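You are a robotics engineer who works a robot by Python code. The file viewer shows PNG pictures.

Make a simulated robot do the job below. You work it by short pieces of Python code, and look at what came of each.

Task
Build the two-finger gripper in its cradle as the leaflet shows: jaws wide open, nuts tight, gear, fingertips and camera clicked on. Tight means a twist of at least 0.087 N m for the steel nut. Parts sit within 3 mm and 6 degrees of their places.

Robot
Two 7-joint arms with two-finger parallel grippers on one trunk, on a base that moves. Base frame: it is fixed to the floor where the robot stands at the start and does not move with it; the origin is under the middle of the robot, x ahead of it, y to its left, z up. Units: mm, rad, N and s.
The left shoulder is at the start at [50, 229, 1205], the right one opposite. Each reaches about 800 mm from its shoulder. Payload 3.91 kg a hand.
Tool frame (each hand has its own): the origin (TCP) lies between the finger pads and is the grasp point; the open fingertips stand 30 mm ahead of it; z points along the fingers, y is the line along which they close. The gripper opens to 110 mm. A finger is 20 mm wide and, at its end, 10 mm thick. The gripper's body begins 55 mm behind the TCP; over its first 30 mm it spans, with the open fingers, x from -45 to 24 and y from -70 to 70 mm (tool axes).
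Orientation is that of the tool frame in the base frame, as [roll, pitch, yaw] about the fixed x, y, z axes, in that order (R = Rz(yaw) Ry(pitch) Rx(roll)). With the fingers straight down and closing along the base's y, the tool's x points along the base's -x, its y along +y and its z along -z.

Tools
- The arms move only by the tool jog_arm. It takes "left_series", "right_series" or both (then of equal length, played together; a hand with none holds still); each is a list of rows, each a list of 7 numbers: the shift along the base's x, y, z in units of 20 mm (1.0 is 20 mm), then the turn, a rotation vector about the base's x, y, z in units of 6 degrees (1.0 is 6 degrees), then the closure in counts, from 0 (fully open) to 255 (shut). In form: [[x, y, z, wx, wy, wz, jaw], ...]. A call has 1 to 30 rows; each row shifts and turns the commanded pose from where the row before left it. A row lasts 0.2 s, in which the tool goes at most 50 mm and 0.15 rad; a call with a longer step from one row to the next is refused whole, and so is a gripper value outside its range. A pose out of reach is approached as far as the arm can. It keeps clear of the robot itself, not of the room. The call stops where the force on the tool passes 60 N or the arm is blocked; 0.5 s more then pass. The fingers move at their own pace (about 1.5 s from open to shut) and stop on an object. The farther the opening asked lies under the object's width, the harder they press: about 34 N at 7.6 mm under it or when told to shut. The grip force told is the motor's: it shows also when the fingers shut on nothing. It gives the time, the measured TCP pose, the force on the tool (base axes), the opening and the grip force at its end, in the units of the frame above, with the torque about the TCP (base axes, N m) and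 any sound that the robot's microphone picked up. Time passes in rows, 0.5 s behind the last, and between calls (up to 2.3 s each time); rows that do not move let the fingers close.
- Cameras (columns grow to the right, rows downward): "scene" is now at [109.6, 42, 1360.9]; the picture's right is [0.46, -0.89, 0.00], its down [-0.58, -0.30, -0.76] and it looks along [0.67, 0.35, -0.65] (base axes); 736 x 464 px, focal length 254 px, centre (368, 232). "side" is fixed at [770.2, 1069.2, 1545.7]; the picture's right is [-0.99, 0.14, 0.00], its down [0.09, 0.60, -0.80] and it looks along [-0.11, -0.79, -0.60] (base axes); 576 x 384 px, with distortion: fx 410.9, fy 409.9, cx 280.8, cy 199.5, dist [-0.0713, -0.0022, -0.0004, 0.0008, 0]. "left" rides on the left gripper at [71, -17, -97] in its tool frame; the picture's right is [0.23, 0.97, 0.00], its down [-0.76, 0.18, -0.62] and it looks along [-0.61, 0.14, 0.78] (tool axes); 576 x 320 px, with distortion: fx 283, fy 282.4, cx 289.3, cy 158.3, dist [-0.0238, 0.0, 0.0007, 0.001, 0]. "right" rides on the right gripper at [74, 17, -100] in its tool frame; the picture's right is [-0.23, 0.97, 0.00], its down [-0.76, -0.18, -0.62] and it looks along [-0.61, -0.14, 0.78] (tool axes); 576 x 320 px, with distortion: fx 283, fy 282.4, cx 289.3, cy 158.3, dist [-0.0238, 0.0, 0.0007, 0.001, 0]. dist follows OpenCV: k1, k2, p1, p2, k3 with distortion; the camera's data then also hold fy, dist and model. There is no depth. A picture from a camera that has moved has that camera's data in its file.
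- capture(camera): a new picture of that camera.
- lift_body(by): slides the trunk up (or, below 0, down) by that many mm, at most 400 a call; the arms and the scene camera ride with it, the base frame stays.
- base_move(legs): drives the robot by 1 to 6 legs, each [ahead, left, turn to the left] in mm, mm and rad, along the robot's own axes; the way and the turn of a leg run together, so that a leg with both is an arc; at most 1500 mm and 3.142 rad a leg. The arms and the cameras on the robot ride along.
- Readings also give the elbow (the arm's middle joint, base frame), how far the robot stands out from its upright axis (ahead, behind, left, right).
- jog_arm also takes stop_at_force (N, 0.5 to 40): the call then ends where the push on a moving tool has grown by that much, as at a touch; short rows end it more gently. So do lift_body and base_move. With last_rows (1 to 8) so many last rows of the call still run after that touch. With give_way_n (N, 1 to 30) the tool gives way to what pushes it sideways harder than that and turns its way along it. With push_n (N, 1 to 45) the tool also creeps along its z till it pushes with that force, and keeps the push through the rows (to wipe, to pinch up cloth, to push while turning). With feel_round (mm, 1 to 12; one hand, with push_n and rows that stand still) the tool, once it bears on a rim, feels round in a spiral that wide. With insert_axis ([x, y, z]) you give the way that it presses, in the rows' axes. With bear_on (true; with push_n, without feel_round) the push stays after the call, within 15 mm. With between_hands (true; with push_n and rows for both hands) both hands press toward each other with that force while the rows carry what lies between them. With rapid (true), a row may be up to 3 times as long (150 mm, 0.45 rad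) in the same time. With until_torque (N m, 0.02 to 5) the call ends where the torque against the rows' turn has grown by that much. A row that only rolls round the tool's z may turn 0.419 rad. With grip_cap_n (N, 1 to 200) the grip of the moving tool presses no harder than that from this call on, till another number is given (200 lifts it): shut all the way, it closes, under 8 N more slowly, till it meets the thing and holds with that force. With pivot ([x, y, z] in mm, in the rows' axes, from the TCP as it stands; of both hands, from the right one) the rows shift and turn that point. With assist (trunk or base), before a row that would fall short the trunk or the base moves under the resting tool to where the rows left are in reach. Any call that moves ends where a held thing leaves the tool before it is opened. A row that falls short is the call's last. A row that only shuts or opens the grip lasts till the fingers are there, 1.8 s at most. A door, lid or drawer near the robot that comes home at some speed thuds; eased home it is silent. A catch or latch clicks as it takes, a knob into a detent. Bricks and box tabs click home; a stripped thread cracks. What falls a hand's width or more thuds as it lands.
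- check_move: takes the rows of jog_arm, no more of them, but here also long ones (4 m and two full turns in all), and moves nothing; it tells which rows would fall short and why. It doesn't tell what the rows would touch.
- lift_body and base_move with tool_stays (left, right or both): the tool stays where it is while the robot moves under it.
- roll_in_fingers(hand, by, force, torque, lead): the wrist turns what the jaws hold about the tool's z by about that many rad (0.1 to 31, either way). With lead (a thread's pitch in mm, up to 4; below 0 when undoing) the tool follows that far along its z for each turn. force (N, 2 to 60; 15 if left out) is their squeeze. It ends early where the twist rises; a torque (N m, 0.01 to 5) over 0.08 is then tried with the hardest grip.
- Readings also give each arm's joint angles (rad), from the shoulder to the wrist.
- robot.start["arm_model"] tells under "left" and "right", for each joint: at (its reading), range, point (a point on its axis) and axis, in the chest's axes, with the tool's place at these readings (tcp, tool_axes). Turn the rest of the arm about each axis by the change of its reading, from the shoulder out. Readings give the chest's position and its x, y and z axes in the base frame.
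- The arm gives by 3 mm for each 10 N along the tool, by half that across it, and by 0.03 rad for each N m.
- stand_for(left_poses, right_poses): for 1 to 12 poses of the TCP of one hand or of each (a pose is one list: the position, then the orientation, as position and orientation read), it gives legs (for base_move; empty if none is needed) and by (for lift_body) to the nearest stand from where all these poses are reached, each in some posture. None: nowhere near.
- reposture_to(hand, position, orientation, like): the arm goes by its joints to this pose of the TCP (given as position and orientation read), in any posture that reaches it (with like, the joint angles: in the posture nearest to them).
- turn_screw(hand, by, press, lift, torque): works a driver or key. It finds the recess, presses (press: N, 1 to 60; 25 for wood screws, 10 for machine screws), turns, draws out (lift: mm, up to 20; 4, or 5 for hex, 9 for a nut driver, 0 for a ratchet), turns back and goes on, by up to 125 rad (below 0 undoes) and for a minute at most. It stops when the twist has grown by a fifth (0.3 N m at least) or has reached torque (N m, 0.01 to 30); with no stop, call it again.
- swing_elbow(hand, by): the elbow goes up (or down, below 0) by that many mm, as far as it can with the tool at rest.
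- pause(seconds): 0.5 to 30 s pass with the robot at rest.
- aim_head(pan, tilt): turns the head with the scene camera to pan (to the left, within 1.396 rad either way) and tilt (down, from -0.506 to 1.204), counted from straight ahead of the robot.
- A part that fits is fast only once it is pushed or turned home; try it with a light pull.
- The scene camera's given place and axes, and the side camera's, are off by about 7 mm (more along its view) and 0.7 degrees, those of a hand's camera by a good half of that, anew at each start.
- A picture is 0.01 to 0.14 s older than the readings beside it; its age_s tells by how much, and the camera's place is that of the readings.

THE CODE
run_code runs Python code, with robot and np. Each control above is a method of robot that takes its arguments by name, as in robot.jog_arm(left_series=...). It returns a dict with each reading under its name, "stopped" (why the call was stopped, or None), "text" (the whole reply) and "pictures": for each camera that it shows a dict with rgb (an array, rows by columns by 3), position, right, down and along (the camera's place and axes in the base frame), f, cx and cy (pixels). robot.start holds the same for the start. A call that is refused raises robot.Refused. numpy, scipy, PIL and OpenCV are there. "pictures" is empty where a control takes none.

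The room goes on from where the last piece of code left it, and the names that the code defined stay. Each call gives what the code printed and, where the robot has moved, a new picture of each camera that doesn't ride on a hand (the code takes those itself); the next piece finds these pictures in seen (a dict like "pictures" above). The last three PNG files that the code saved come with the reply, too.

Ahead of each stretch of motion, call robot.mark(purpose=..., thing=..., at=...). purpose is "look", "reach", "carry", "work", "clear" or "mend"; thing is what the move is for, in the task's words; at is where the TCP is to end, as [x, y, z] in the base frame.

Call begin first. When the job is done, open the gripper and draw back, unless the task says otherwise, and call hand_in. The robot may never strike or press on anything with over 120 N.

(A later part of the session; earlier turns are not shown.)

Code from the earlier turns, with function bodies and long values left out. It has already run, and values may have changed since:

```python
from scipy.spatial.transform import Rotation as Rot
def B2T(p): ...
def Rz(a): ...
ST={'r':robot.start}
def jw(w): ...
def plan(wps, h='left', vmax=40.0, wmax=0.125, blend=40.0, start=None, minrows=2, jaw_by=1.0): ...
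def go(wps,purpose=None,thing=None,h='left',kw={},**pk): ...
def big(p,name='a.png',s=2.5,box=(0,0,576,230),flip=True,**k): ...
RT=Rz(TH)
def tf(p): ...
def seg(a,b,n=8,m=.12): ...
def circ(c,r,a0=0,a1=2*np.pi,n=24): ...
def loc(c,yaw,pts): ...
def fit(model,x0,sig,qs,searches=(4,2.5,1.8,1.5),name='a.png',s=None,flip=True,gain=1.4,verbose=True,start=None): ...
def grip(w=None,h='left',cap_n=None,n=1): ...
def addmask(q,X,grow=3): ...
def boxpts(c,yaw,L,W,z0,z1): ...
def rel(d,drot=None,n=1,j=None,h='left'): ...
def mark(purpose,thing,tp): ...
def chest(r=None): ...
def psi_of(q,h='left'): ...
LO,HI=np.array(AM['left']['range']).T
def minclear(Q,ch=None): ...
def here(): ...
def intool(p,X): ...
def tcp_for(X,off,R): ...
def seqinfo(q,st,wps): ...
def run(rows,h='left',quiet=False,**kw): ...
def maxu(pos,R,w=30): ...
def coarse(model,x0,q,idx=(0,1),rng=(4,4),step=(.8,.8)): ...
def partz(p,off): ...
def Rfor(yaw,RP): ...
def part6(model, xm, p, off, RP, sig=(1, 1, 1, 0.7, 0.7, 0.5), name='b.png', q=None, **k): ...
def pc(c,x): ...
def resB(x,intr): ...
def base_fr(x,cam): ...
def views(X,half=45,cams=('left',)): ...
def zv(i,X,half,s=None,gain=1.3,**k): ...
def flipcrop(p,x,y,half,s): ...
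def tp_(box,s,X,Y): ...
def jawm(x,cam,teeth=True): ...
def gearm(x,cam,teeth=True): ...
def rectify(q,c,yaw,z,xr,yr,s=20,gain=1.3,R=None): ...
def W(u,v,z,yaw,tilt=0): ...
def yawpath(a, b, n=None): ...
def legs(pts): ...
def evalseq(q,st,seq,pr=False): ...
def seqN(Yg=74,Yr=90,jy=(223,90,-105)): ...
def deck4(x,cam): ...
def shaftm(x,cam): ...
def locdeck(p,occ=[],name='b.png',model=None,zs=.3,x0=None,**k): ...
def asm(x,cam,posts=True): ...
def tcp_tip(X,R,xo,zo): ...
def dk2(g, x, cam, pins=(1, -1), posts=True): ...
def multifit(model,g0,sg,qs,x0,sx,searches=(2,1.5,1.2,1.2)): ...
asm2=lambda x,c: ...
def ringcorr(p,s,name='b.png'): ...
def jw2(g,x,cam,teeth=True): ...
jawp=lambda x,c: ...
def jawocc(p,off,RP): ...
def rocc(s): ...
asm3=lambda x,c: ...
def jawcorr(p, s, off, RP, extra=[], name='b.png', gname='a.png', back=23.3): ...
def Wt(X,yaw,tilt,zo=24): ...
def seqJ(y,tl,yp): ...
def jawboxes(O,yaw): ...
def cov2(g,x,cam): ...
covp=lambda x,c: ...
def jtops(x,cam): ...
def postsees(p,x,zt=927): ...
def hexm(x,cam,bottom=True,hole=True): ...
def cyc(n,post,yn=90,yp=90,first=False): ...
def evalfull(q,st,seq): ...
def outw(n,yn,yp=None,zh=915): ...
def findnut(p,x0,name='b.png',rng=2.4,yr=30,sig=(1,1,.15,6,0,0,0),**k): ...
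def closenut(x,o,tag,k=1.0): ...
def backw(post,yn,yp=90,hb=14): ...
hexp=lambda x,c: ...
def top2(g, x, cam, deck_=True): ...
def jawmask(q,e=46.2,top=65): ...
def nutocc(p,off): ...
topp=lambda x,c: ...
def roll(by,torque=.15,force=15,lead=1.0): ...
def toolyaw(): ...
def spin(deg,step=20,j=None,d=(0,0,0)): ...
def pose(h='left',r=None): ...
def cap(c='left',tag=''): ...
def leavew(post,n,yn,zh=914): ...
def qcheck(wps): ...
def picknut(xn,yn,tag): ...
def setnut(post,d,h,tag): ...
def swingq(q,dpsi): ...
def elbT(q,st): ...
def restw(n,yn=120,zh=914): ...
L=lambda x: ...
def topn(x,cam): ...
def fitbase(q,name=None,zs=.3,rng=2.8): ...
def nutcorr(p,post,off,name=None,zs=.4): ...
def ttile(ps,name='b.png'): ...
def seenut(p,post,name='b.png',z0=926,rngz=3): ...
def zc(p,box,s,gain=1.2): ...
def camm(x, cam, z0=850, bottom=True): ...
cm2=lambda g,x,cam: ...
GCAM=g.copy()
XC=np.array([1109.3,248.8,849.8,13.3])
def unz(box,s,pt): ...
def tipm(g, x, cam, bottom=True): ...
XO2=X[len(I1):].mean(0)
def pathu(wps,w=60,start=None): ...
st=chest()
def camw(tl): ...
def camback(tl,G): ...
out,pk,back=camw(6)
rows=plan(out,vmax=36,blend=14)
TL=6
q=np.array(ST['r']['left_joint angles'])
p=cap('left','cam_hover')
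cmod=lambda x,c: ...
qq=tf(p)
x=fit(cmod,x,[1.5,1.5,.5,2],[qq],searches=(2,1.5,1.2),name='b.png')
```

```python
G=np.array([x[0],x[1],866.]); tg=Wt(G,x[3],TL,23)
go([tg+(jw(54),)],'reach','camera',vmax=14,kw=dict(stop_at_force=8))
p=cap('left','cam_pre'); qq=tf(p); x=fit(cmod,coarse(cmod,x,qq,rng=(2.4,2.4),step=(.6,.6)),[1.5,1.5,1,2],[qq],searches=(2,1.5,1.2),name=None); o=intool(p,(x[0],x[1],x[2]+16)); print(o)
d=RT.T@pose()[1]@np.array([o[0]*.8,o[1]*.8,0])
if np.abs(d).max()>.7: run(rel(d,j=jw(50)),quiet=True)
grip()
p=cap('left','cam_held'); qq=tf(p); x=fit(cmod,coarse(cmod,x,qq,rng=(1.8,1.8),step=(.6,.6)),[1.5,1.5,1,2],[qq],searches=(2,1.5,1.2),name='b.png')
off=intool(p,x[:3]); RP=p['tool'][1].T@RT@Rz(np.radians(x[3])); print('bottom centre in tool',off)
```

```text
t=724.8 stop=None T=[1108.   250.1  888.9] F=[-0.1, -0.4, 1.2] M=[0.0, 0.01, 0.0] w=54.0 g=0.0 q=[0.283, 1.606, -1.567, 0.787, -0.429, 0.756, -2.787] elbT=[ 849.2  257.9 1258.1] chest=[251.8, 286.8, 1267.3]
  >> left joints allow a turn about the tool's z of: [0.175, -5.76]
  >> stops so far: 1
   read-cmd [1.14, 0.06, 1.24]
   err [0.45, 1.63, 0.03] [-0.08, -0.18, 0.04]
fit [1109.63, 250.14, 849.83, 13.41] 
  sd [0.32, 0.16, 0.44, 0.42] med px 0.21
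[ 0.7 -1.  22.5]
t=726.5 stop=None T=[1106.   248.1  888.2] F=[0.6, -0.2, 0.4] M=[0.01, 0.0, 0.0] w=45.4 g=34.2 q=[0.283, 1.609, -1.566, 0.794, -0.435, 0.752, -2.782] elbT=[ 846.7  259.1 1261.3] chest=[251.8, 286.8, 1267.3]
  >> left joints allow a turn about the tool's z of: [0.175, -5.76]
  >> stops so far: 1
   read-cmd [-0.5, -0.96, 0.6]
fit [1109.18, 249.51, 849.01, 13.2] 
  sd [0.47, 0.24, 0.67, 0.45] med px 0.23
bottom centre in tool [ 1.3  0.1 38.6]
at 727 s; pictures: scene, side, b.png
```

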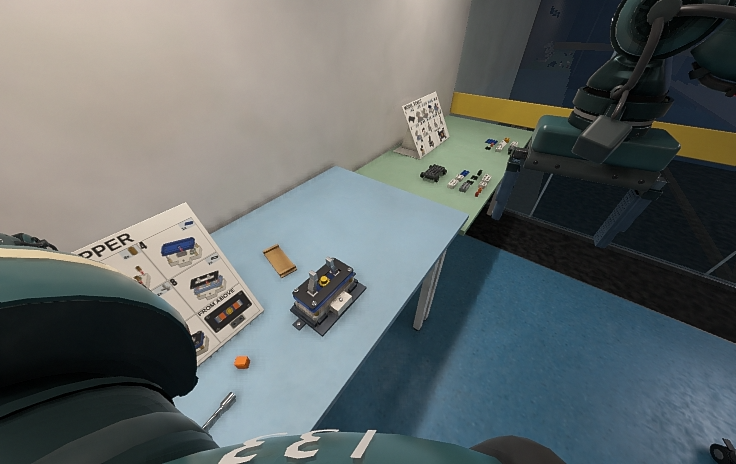

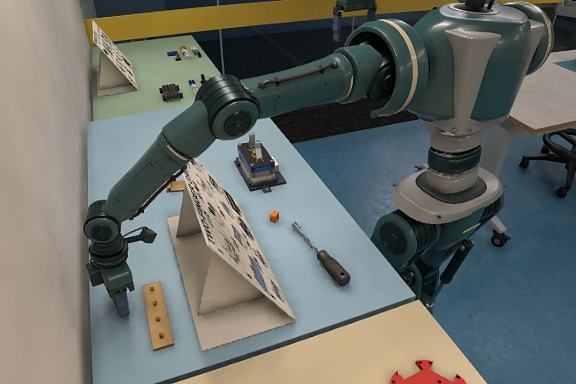

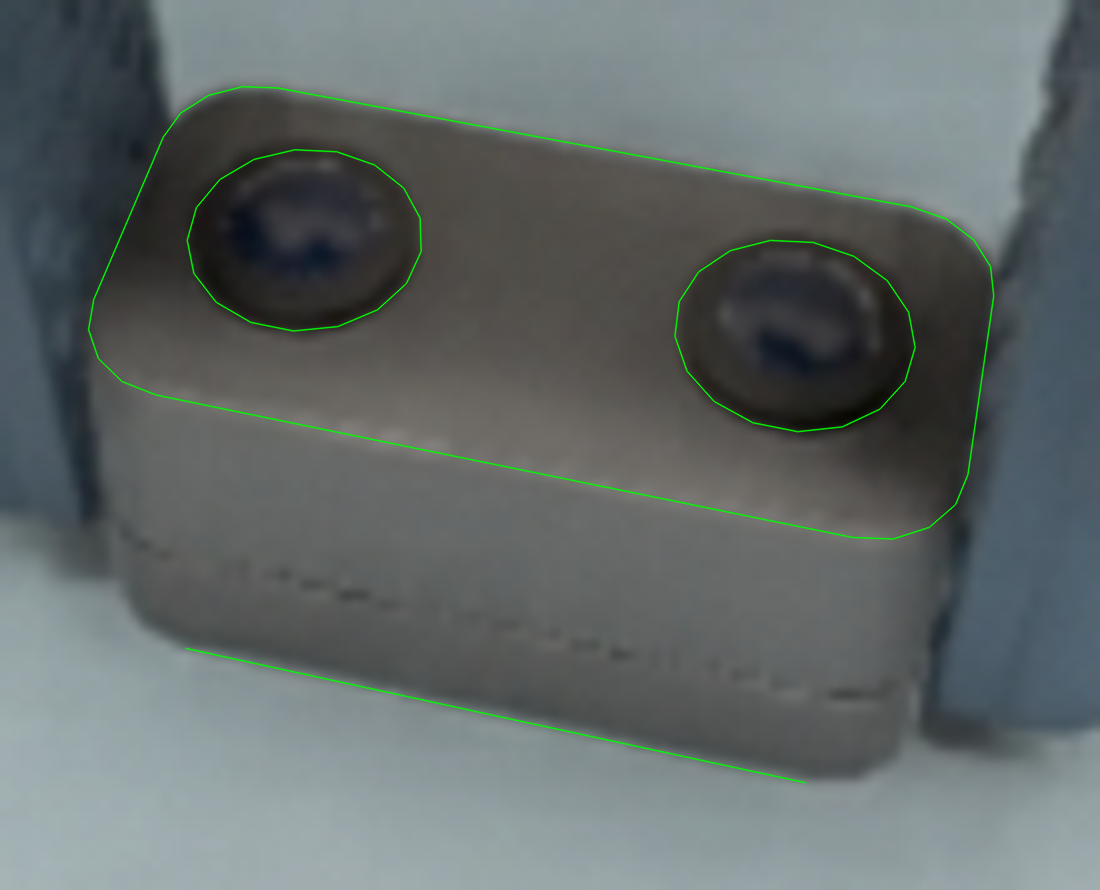

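```python
XCm=[0,0,850,0]
Rp=Rfor(0,RP); PIN=np.array([686-51.05,-131.9,881.5])
b=camback(TL,G)[:7]+[W(621,-175,963,0,TL),(tcp_for(PIN+[-1,0,39],off,Rp),Rp)]
b[0]=(pose()[0]+[0,0,30],pose()[1])
print([B2T(w[0]).round(0).tolist() for w in b]); q1=qcheck(b); print(pathu(b,46))
rows=plan(b,vmax=36,blend=14); print(len(rows))
c=robot.check_move(left_series=rows[:30]); print(c['text'][:600])
```

```text
[[1106.0, 249.0, 918.0], [1092.0, 170.0, 960.0], [1090.0, 40.0, 985.0], [1055.0, -130.0, 1000.0], [850.0, -190.0, 1005.0], [720.0, -250.0, 985.0], [632.0, -235.0, 972.0], [621.0, -175.0, 963.0], [631.0, -132.0, 959.0]]
m(0.14, 6) e0 psi119 fore43 up76 oth49 dq0.25 [0.6, 0.8, -0.8] [ 0.6  0.8 -0.8  2.  -2.2  1.9 -0.9]
1151.2
30
every row is in reach
at 727 s; pictures: scene, side
```

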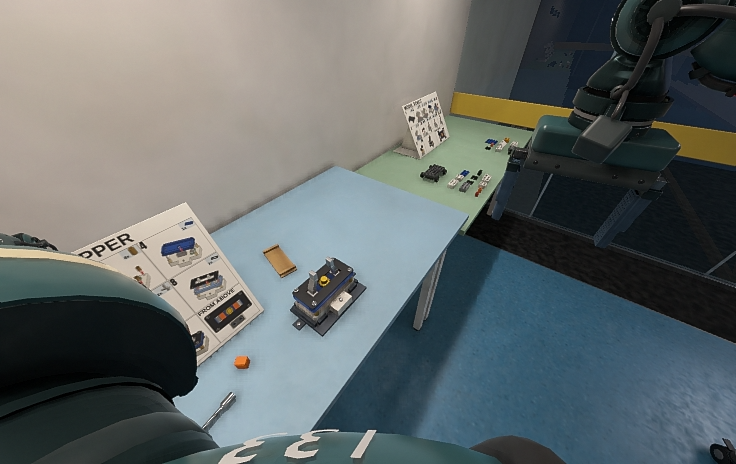

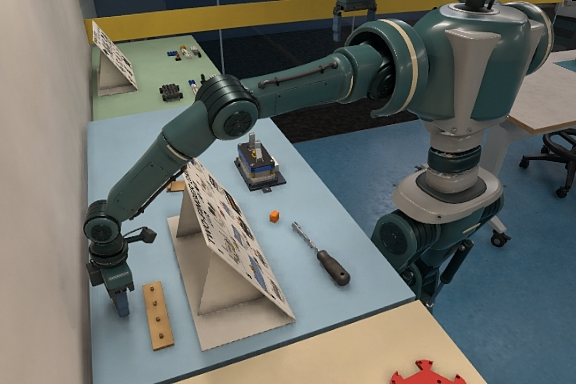

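```python
robot.mark(purpose='carry',thing='camera',at=[round(float(k),1) for k in tcp_for(PIN,off,Rp)])
go(b,vmax=36,blend=14)
p=cap('left','cam_over'); o1,RP1=part6(cmod,XCm,p,off,RP,sig=(1,.5,1,1,.5,.5),name='c.png',searches=(1.5,1.2,1.0)); print(off,o1)
big(p,'b.png',s=3.4,box=(120,0,480,230))
```

```text
t=733.0 stop=None T=[ 630.1 -131.4  960.9] F=[-0.9, -0.6, -0.5] M=[-0.01, -0.02, 0.0] w=45.4 g=33.4 q=[0.733, 0.899, -0.937, 1.984, -2.124, 1.756, -0.853] elbT=[ 796.2  107.6 1122.5] chest=[251.8, 286.7, 1267.0]
  >> left joints allow a turn about the tool's z of: [2.269, -4.014]
  >> stops so far: 1
   read-cmd [-1.13, 0.29, 1.81]
   err [-1.1, 0.54, 1.86] [-0.1, 0.24, 0.09]
held part moved [-0.2, 0.04, 0.69] [0.26, -0.41, -0.03] -> at [632.57, -130.73, 923.09] tilt/yaw [0.23, -0.17, 0.08]
[ 1.3  0.1 38.6] [ 1.5  0.1 37.9]
at 733 s; pictures: scene, side, c.png, b.png
```

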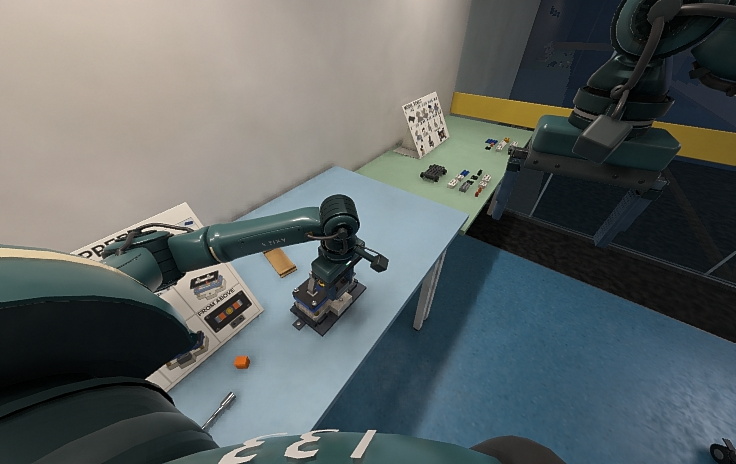

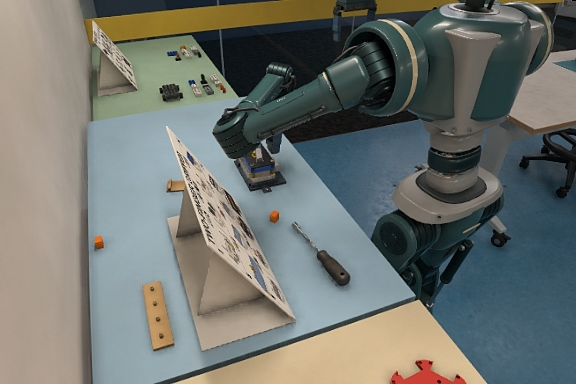

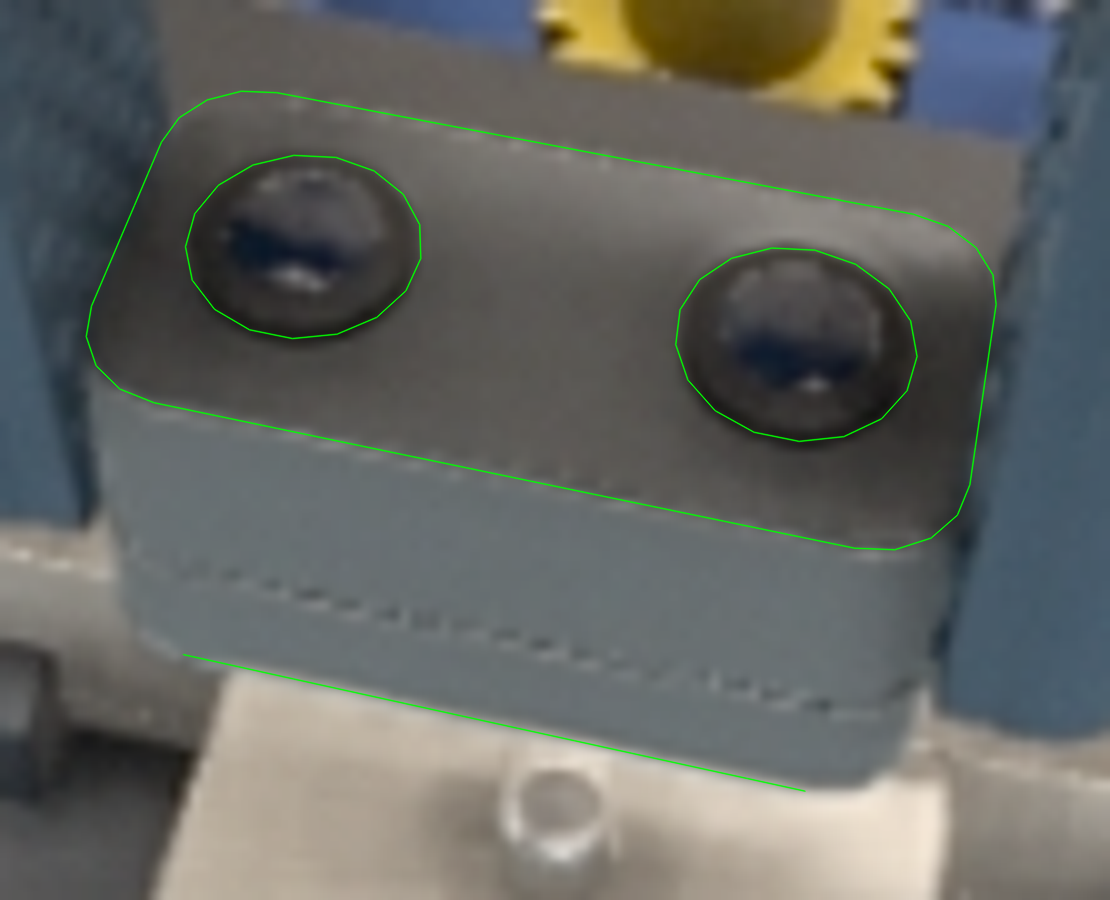

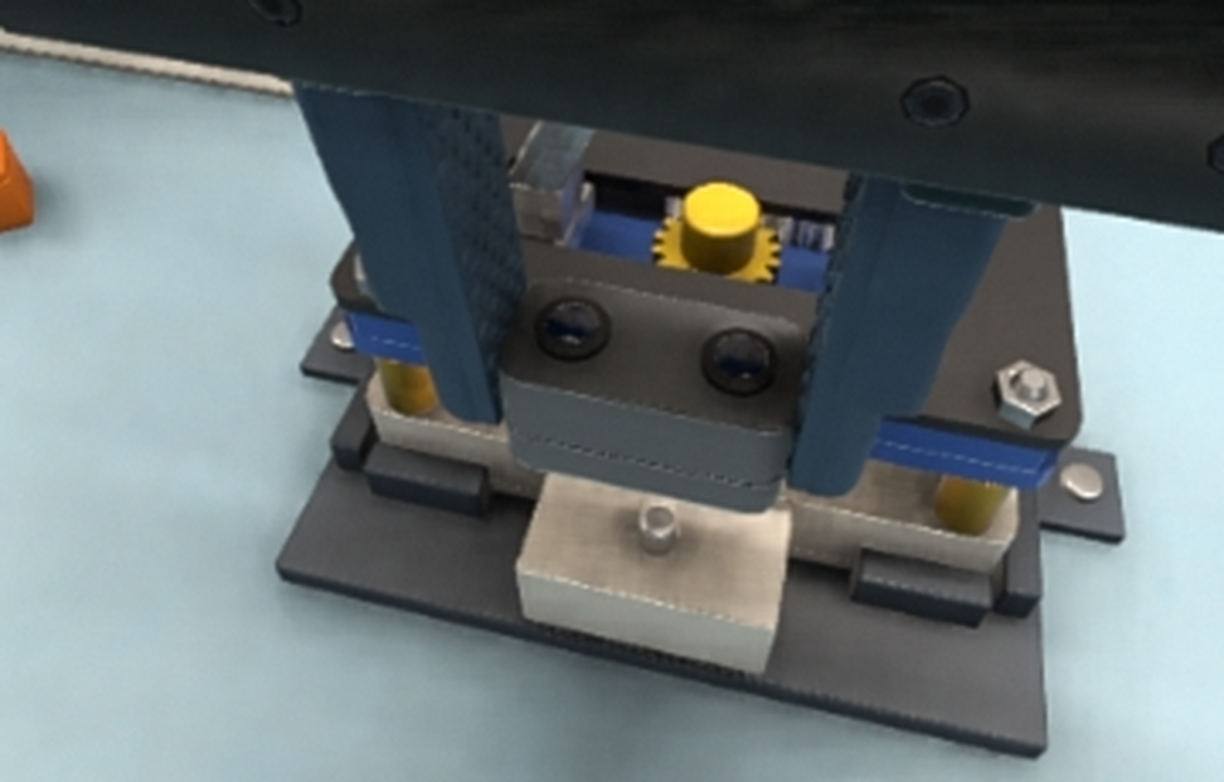

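```python
def bossm(x,cam,g=(-64,26,6,2.9,19.5),pin=True):
    # x: pin centre u,v, boss top z, yaw
    u,v,z,yaw=x; f,hw,ph,pr,bh=g; f=f+51.05; L_=lambda p:loc((u,v),yaw,np.array(p,float)+[0,0,z]); S=lambda a,b,n=10,m=.06:seg(L_(a),L_(b),n,m)
    out=[S([f,-hw,0],[f,hw,0],16),S([f,-hw,0],[14,-hw,0]),S([f,hw,0],[14,hw,0]),S([f,-hw,-bh],[f,hw,-bh],16),S([f,-hw,0],[f,-hw,-bh],8),S([f,hw,0],[f,hw,-bh],8)]
    if pin: out.append(circ([u,v,z+ph],pr,n=20))
    return out
def heldmask(p,o,RPx,pts):
    q=tf(p); t,R=p['tool']; c=B2T(t+R@o); Rw=RT.T@R@RPx
    return addmask(q,np.array(pts)@Rw.T+c,2)
CAMBOX=boxpts((0,0),0,22,46,0,25.5)
q=heldmask(p,o1,RP1,CAMBOX)
xb=fitbase(jawmask(dict(q,mask=q['mask'].copy())),None,1.); print('cover fit',xb.round(2))
x0=[xb[0]-51.05,xb[1],xb[2]-38.7,xb[3]]
def bm(x,cam): return bossm(x[:4],cam,x[4:])
xx=fit(bm,[*x0,-64,26,6,2.9,19.5],[1.5,1.5,.6,.3,1,.6,0,.4,3],[q],searches=(2.5,2,1.5,1.2),name='b.png',s=8)
print('corr',(xx[:2]-partz(p,o1)[:2]).round(2),'bottom over boss',partz(p,o1)[2]-xx[2])
```

```text
cover fit [ 683.3 -131.6  923.8    0.1]
fit [633.97, -133.03, 885.13, 0.05, -64.71, 25.51, 6.0, 3.21, 22.25] 
  sd [0.38, 0.12, 0.6, 0.25, 0.28, 0.15, 0.0, 0.17, 0.61] med px 0.14
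corr [ 1.4 -2.3] bottom over boss 37.95662335966745
at 733 s; pictures: b.png
```

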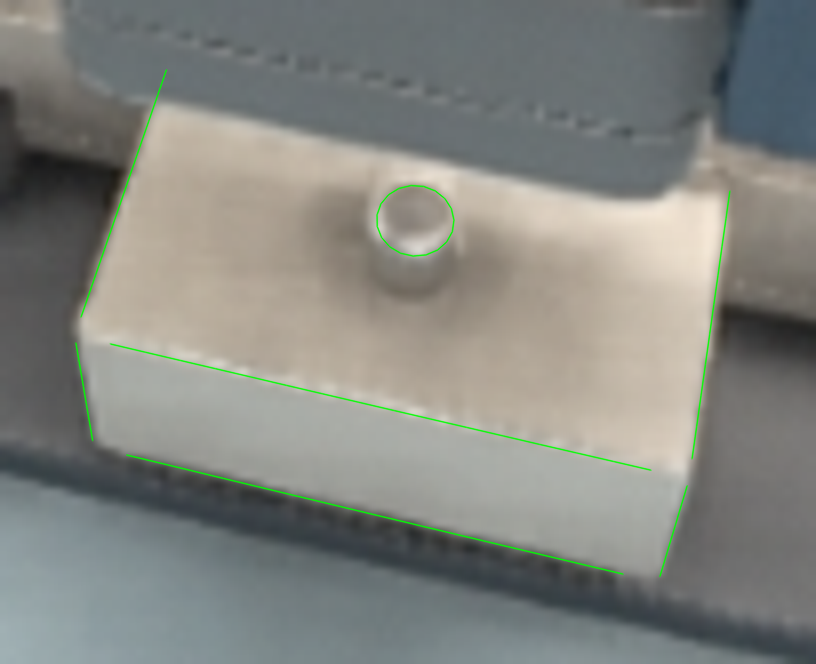

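```python
def asmb(x,cam,pin=True,g=(-64.2,25.9,6,2.7,22)):
    c=loc(x[:2],x[3],[-51.05,0,0]); B=bossm([c[0],c[1],x[2]-38.7,x[3]],cam,g,pin)
    return topn(x,cam)+B+B
q=jawmask(heldmask(p,o1,RP1,CAMBOX))
for zs in (.1,1.5):
    x0=[686,-132,920.2,0]; xs=coarse(asmb,x0,q,idx=(0,1,2),rng=(3,3,2*(zs>1)+.01),step=(.75,.75,1))
    xa=fit(asmb,x0,[2,2,zs,.3],[q],searches=(1.8,1.5,1.2),start=xs,name='b.png',s=5)
    P=loc(xa[:2],xa[3],[-51.05,0,0]); print('corr',(P[:2]-partz(p,o1)[:2]).round(2),'bottom over boss',(partz(p,o1)[2]-xa[2]+38.7).round(2))
```

```text
fit [685.85, -132.62, 920.44, 0.22] 
  sd [0.15, 0.1, 0.26, 0.12] med px 0.28
corr [ 2.2 -2.1] bottom over boss 41.35
fit [685.79, -132.63, 920.57, 0.21] 
  sd [0.14, 0.1, 0.25, 0.11] med px 0.29
corr [ 2.2 -2.1] bottom over boss 41.21
at 733 s; pictures: b.png
```

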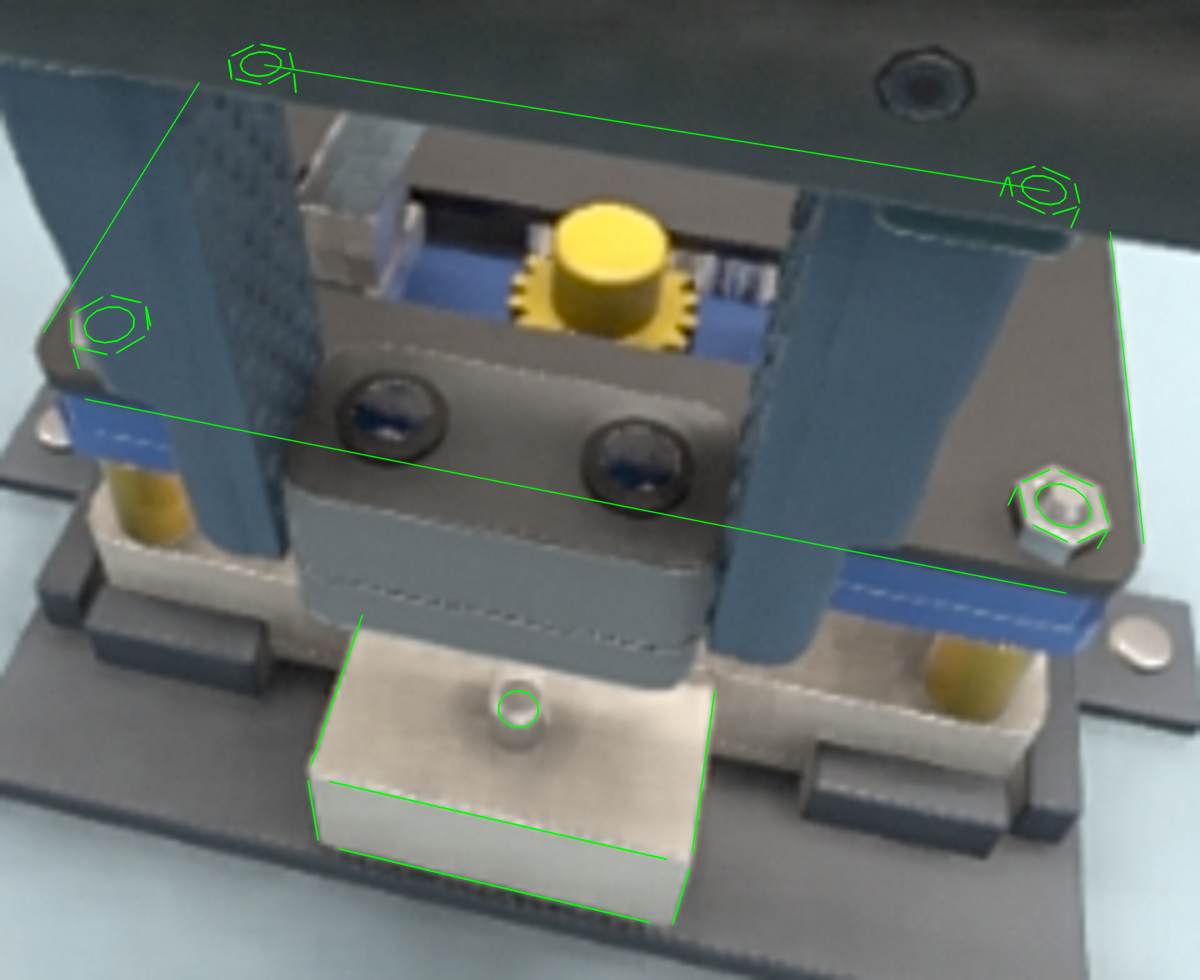

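```python
off=(off+2*o1)/3; RP=RP1
def camcorr(p,o,RPx,name='b.png'):
    q=jawmask(heldmask(p,o,RPx,CAMBOX)); m=lambda x,c:asmb(x,c,False); x0=[686,-132,920.2,0]
    xs=coarse(m,x0,q,idx=(0,1,2),rng=(3,3,2),step=(.75,.75,1)); xa=fit(m,x0,[2,2,1.2,.3],[q],searches=(1.8,1.5,1.2),start=xs,name=name,s=5)
    P=loc(xa[:2],xa[3],[-51.05,0,0]); c=partz(p,o); Rw=RT.T@p['tool'][1]@RPx; rr=np.degrees(Rot.from_matrix(Rw).as_rotvec())
    h=c[2]-xa[2]+38.7; print('corr',(P[:2]-c[:2]).round(2),'bottom over boss',h.round(2),'tilt',rr[:2].round(2),'yaw rel',(rr[2]-xa[3]).round(2)); return P[:2]-c[:2],h
run(rel((1.6,-1.5,-8))+rel((.6,-.6,-10))+rel((0,0,-14),n=2),stop_at_force=8)
p=cap('left','cam_over2'); o1,RP1=part6(cmod,XCm,p,off,RP,sig=(1,.5,1,1,.5,.5),name=None,searches=(1.5,1.2,1.0)); print(o1); off=(off+o1)/2
d,h=camcorr(p,off,RP1)
```

```text
t=734.8 stop=None T=[ 633.3 -134.5  927.7] F=[0.0, 0.2, 0.4] M=[0.03, 0.0, 0.0] w=45.4 g=33.9 q=[0.693, 0.883, -0.972, 1.918, -2.18, 1.679, -0.883] elbT=[ 792.4  108.3 1111.9] chest=[251.8, 286.8, 1267.0]
  >> left joints allow a turn about the tool's z of: [2.269, -4.189]
  >> stops so far: 1
   read-cmd [-0.14, -0.7, 0.61]
held part moved [-0.55, -0.1, 0.36] [-0.12, 0.63, 0.09] -> at [635.02, -134.06, 889.43] tilt/yaw [0.1, 0.46, 0.2]
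[ 1.9 -0.  37.7]
fit [685.05, -132.17, 919.03, 0.22] 
  sd [0.15, 0.1, 0.25, 0.11] med px 0.19
corr [-1.3  1.6] bottom over boss 8.93 tilt [0.1 0.5] yaw rel -0.02
at 735 s; pictures: scene, side, b.png
```

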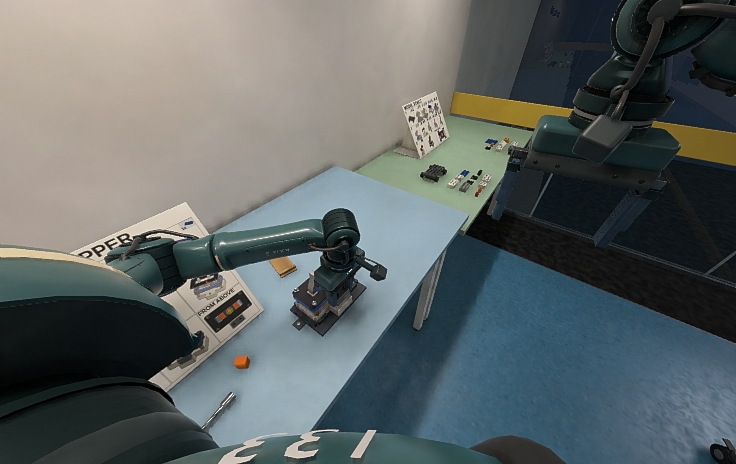

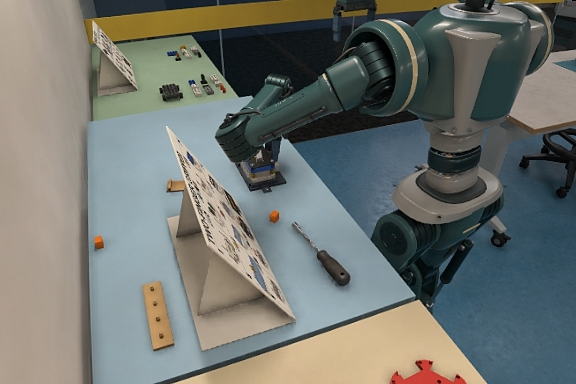

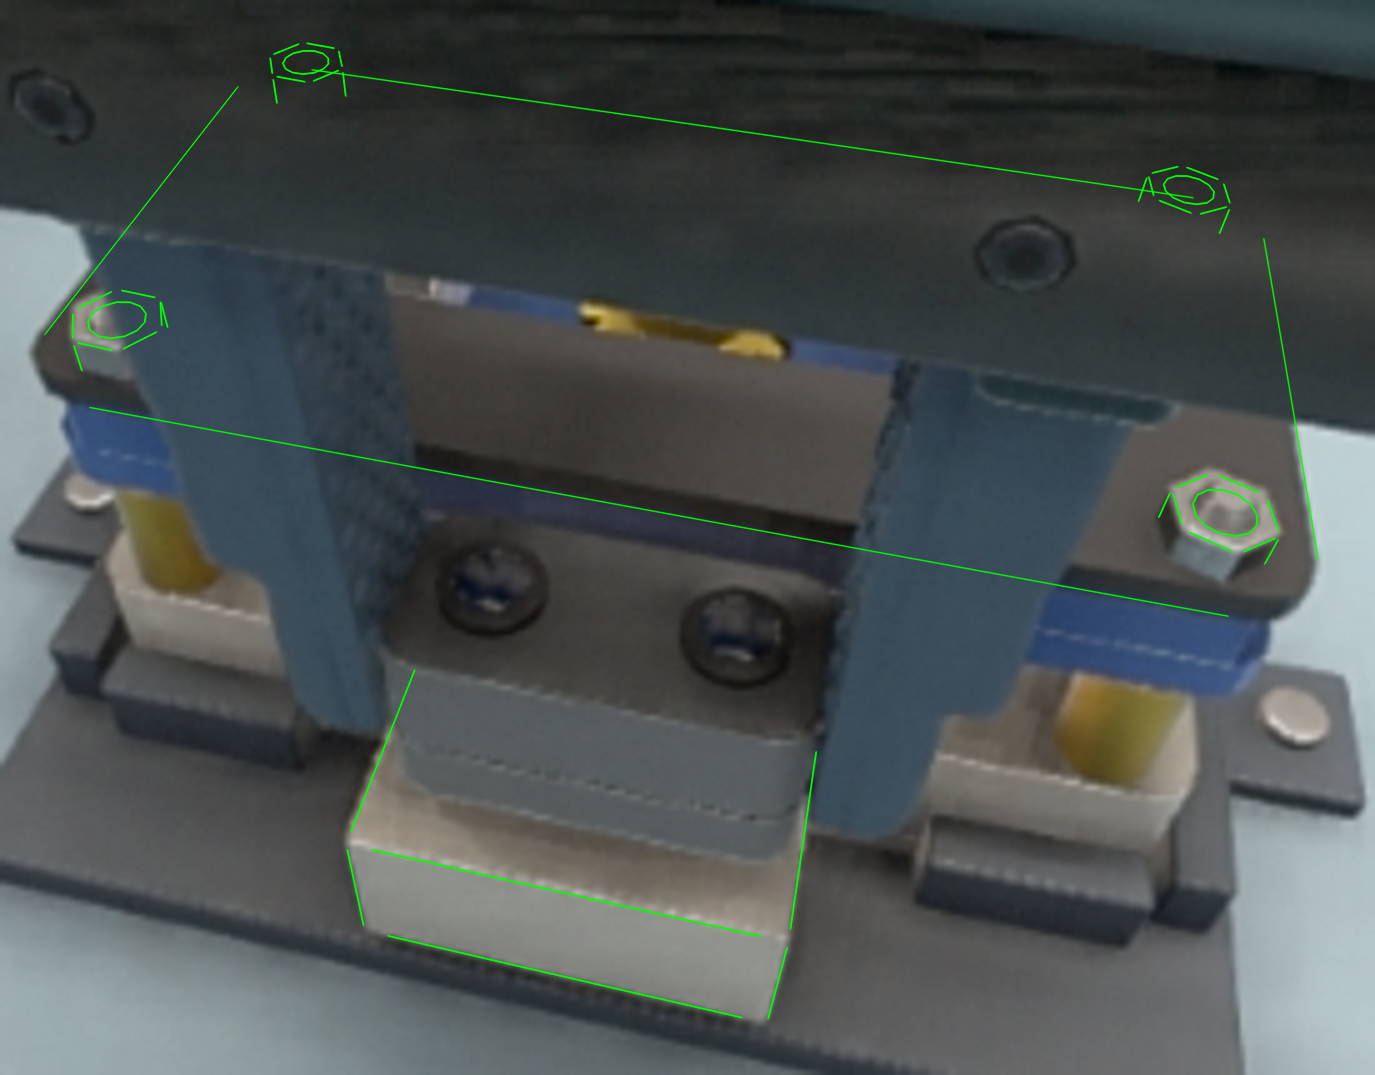

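```python
run(rel((d[0]*.85,d[1]*.85,-1.2)))
p=cap('left','cam_over3'); d,h=camcorr(p,off,RP1,name=None)
if np.abs(d).max()<1.1:
    mark('work','camera',here()+[0,0,-h])
    r=run(rel((d[0]*.8,d[1]*.8,-.8))+rel((0,0,-(h+3)),n=13),stop_at_force=15,give_way_n=2)
    p=cap('left','cam_on'); o1,RP1=part6(cmod,XCm,p,off,RP,sig=(1,.5,1,1,.5,.5),name=None,searches=(1.5,1.2,1.0)); print(o1); d,h=camcorr(p,o1,RP1)
```

```text
t=735.3 stop=None T=[ 632.1 -131.9  927. ] F=[0.0, 0.0, -0.6] M=[0.03, 0.03, 0.01] w=45.4 g=33.8 q=[0.689, 0.885, -0.974, 1.923, -2.183, 1.676, -0.878] elbT=[ 791.9  109.6 1114.4] chest=[251.8, 286.8, 1267.0]
  >> left joints allow a turn about the tool's z of: [2.269, -4.189]
  >> stops so far: 1
   read-cmd [-0.21, 0.43, 1.11]
fit [685.27, -131.27, 919.94, 0.16] 
  sd [0.14, 0.11, 0.22, 0.12] med px 0.19
corr [-0.  -0.1] bottom over boss 7.53 tilt [0.1 0.4] yaw rel 0.04
t=738.4 stop=None T=[ 631.8 -132.6  919.5] F=[0.8, 2.0, 12.3] M=[0.11, 0.06, 0.0] w=45.4 g=33.4 q=[0.682, 0.876, -0.984, 1.908, -2.196, 1.665, -0.881] elbT=[ 791.4  107.6 1112.2] chest=[251.0, 287.1, 1267.8]
  >> left joints allow a turn about the tool's z of: [2.269, -4.363]
  >> heard: snap
  >> stops so far: 1
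held part moved [0.73, 0.02, -0.62] [-0.22, -0.16, 0.07] -> at [634.73, -131.42, 880.97] tilt/yaw [0.12, -0.63, 0.14]
[ 1.   0.  38.6]
fit [685.26, -131.48, 919.09, 0.07] 
  sd [0.14, 0.11, 0.21, 0.12] med px 0.16
corr [-0.5 -0.1] bottom over boss 0.58 tilt [ 0.1 -0.6] yaw rel 0.07
at 738 s; pictures: scene, side, b.png
```

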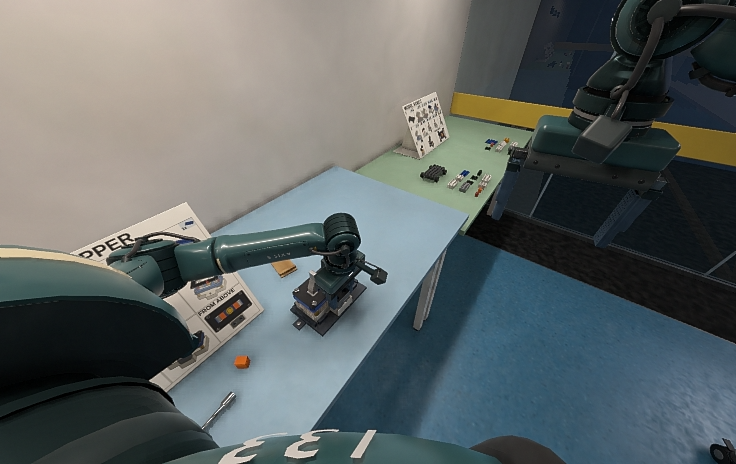

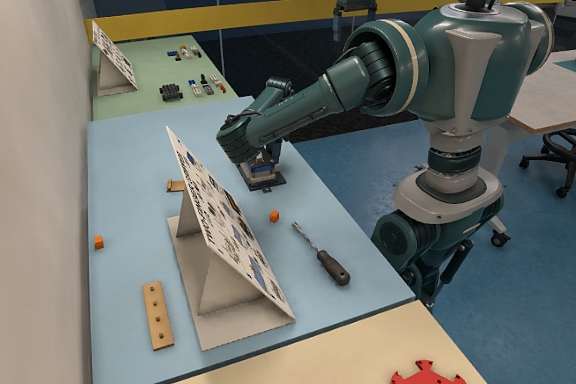

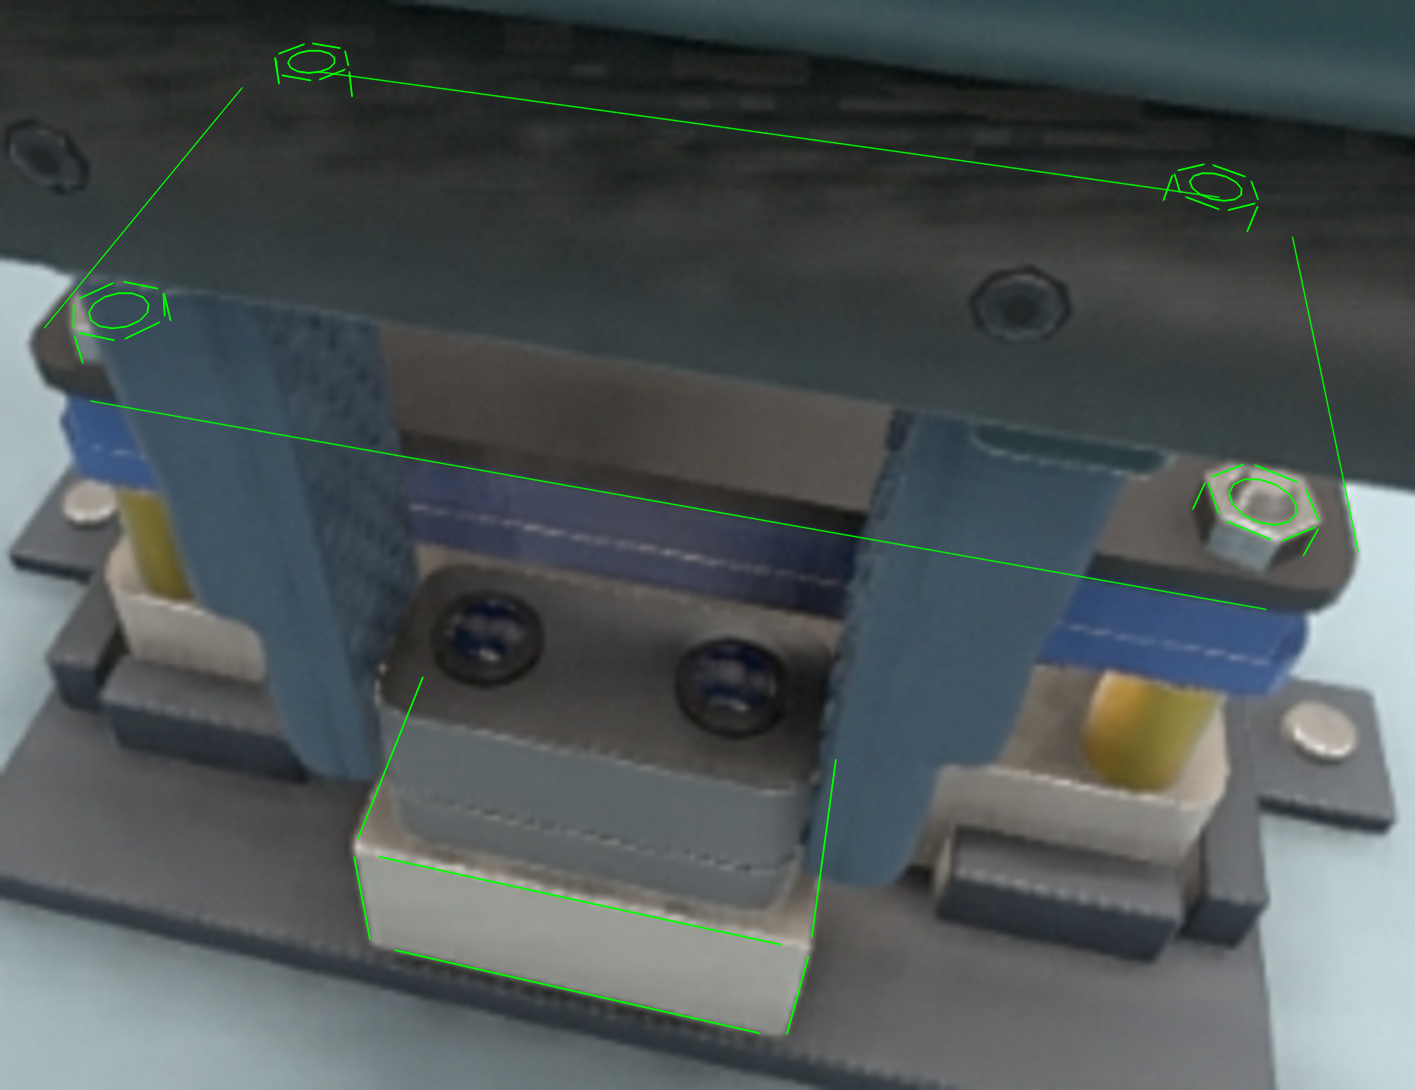

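```python
r=run(rel((0,0,3.6),n=2)+rel((0,0,0),n=3)); print(r['left_mean force'])
if r['left_mean force'][2]>-1.0:
    r=run(rel((0,0,min(2.,.9+.3*max(0,r['left_mean force'][2]))))+rel((0,0,0),n=4)); print(r['left_mean force'])
p=cap('left','cam_pull'); o1,RP1=part6(cmod,XCm,p,off,RP,sig=(1,.5,1,1,.5,.5),name=None,searches=(1.5,1.2,1.0)); d,h=camcorr(p,o1,RP1,name=None)
```

```text
t=739.4 stop=None T=[ 631.9 -132.6  919.5] F=[-0.6, 1.8, 5.4] M=[0.04, 0.02, -0.01] w=45.4 g=33.8 q=[0.684, 0.878, -0.984, 1.908, -2.194, 1.665, -0.881] elbT=[ 791.7  109.6 1112.2] chest=[251.3, 286.8, 1267.7]
  >> left joints allow a turn about the tool's z of: [2.269, -4.189]
  >> stops so far: 1
   read-cmd [0.34, -1.15, -3.59]
[-0.97, 2.24, 4.71]
t=740.5 stop=None T=[ 631.9 -132.6  919.5] F=[0.5, -0.1, 0.4] M=[0.01, 0.0, 0.01] w=45.4 g=33.8 q=[0.682, 0.878, -0.984, 1.911, -2.196, 1.665, -0.88] elbT=[ 788.4  108.4 1109.9] chest=[252.2, 285.8, 1266.6]
  >> left joints allow a turn about the tool's z of: [2.269, -4.189]
  >> stops so far: 1
   read-cmd [0.34, -1.15, -5.59]
[0.08, 0.31, 0.2]
held part moved [0.61, -0.0, -0.58] [-0.27, -0.05, 0.1] -> at [634.67, -131.47, 881.04] tilt/yaw [0.08, -0.5, 0.2]
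fit [685.29, -131.48, 919.18, 0.1] 
  sd [0.15, 0.12, 0.22, 0.12] med px 0.17
corr [-0.4 -0.1] bottom over boss 0.56 tilt [ 0.1 -0.5] yaw rel 0.1
at 741 s; pictures: scene, side
```

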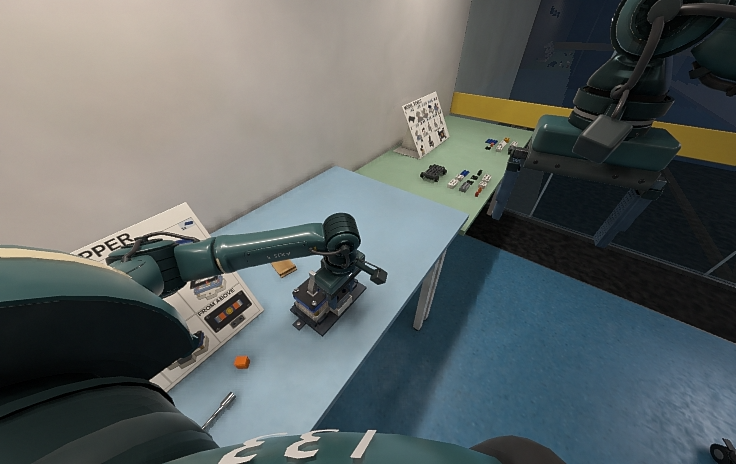

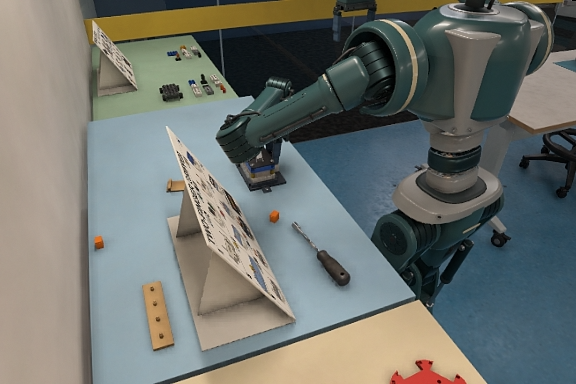

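```python
r=run(rel((0,0,1.3))+rel((0,0,0),n=4)); print(r['left_mean force'])
p=cap('left','cam_pull2'); o1,RP1=part6(cmod,XCm,p,off,RP,sig=(1,.5,1,1,.5,.5),name=None,searches=(1.5,1.2,1.0)); d,h=camcorr(p,o1,RP1,name=None)
```

```text
t=741.6 stop=None T=[ 632.8 -133.3  920. ] F=[-1.0, 0.4, -3.6] M=[-0.02, 0.04, 0.04] w=45.4 g=34.0 q=[0.682, 0.88, -0.983, 1.911, -2.192, 1.663, -0.88] elbT=[ 788.4  108.4 1109.9] chest=[252.3, 285.7, 1266.6]
  >> left joints allow a turn about the tool's z of: [2.269, -4.189]
  >> stops so far: 1
   read-cmd [1.2, -1.86, -6.39]
[-1.48, -0.16, -2.59]
held part moved [0.78, 0.03, -0.72] [-0.25, -0.15, 0.08] -> at [635.67, -132.32, 881.57] tilt/yaw [0.09, -0.52, 0.26]
fit [686.11, -132.23, 919.87, 0.25] 
  sd [0.15, 0.12, 0.22, 0.13] med px 0.19
corr [-0.6 -0.1] bottom over boss 0.4 tilt [ 0.1 -0.5] yaw rel 0.01
at 742 s; pictures: scene, side
```

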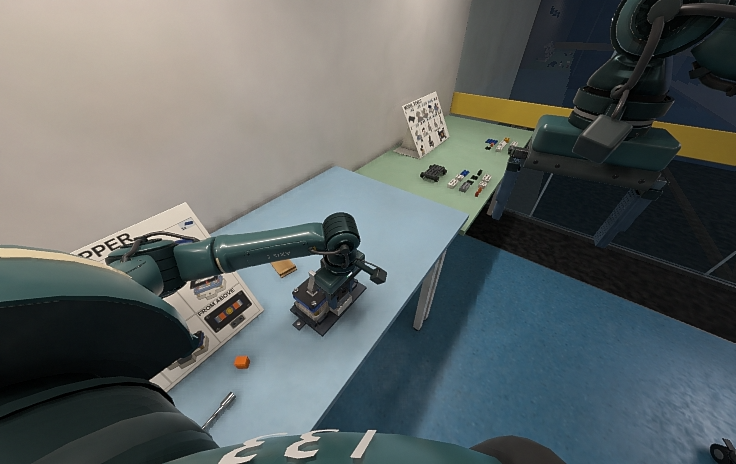

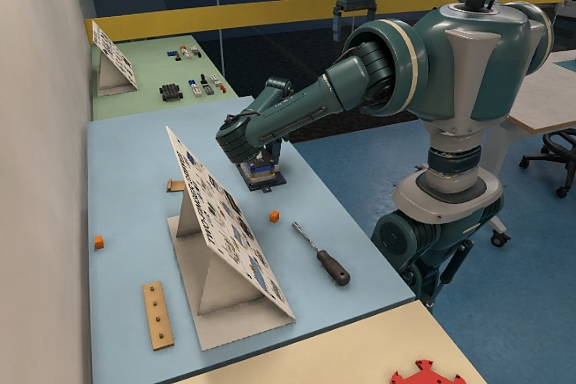

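```python
q=np.array(ST['r']['left_joint angles']); st=chest(); t=here()
G2=np.array([XO2[0],XO2[1],865.]); y2=XO2[3]-90
JT={'L':np.array([686,-131.9+26.6,973.]),'R':np.array([686,-131.9-26.6,973.])}
def o2w(tl,jaw,yp):
    out=[W(t[0]-1,t[1],t[2]+26,0,TL),W(630,-133,1000,0,-3),W(670,-135,1030,0,-4),W(850,-145,1025,0,tl*.4),W(1060,-125,985,y2,tl)+(jw(36),),Wt(G2+[-18,-30,56],y2,tl,23),Wt(G2+[-11,0,32],y2,tl,23)]
    pk=[Wt(G2,y2,tl,23)]
    P=JT[jaw]+[0,0,15]
    back=[Wt(G2+[-8,0,30],y2,tl,23),Wt(G2+[-25,-40,65],y2,tl,23),W(1060,-130,990,y2+yp*.1,tl),W(850,-165,1045,yp*.55,tl),Wt(P+[45,0,42],yp,tl,23),Wt(P+[0,0,12],yp,tl,23),Wt(P+[0,0,-19],yp,tl,23)]
    return out,pk,back
for tl in (18,22):
    out,pk,back=o2w(tl,'L',-90); q1,i1=seqinfo(q,st,out+pk); print(tl,'maxu',pathu(out+pk,36),i1,q1.round(2))
    for jaw in 'LR':
        for yp in(-90,90):
            q2,i2=seqinfo(q1,st,o2w(tl,jaw,yp)[2]); print('    ',jaw,yp,i2,q2.round(2))
```

```text
18 maxu 1164.8 m(0.26, 6) e0 psi86 fore-11 up64 oth40 dq0.16 [0.6, 1.2, -0.8] [ 0.6  1.2 -0.8  0.5 -1.8  1.  -2.4]
     L -90 m(0.26, 4) e0 psi90 fore1 up67 oth45 dq0.17 [0.6, 1.4, -0.9] [ 0.6  1.4 -0.9  2.2 -2.1  1.2 -2.4]
     L 90 m(0.01, 6) e0 psi103 fore2 up67 oth52 dq0.23 [1.0, 1.0, -1.1] [ 0.9  1.  -1.1  1.8 -1.7  1.9  0.5]
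     R -90 m(0.37, 7) e0 psi99 fore1 up67 oth45 dq0.17 [0.7, 1.2, -0.9] [ 0.7  1.2 -0.9  2.1 -2.1  1.3 -2.5]
     R 90 m(0.01, 6) e0 psi105 fore2 up67 oth52 dq0.23 [1.1, 0.9, -1.1] [ 1.1  0.8 -1.1  1.5 -1.8  1.9  0.5]
22 maxu 1158.6 m(0.26, 6) e0 psi79 fore-8 up66 oth41 dq0.16 [0.5, 1.3, -0.8] [ 0.5  1.3 -0.8  0.7 -1.8  0.9 -2.2]
     L -90 m(0.23, 4) e0 psi87 fore3 up70 oth43 dq0.16 [0.6, 1.4, -0.9] [ 0.6  1.4 -0.9  2.3 -2.1  1.1 -2.4]
     L 90 m(0.01, 6) e0 psi98 fore4 up70 oth53 dq0.24 [1.1, 1.0, -1.2] [ 1.1  1.  -1.2  1.7 -1.6  1.9  0.5]
     R -90 m(0.4, 7) e0 psi97 fore3 up69 oth43 dq0.16 [0.7, 1.2, -0.9] [ 0.7  1.2 -0.9  2.1 -2.1  1.2 -2.5]
     R 90 m(0.01, 6) e0 psi100 fore4 up70 oth53 dq0.24 [1.2, 0.8, -1.3] [ 1.2  0.8 -1.3  1.5 -1.7  1.9  0.5]
at 742 s; pictures: none, as the robot has not moved
```

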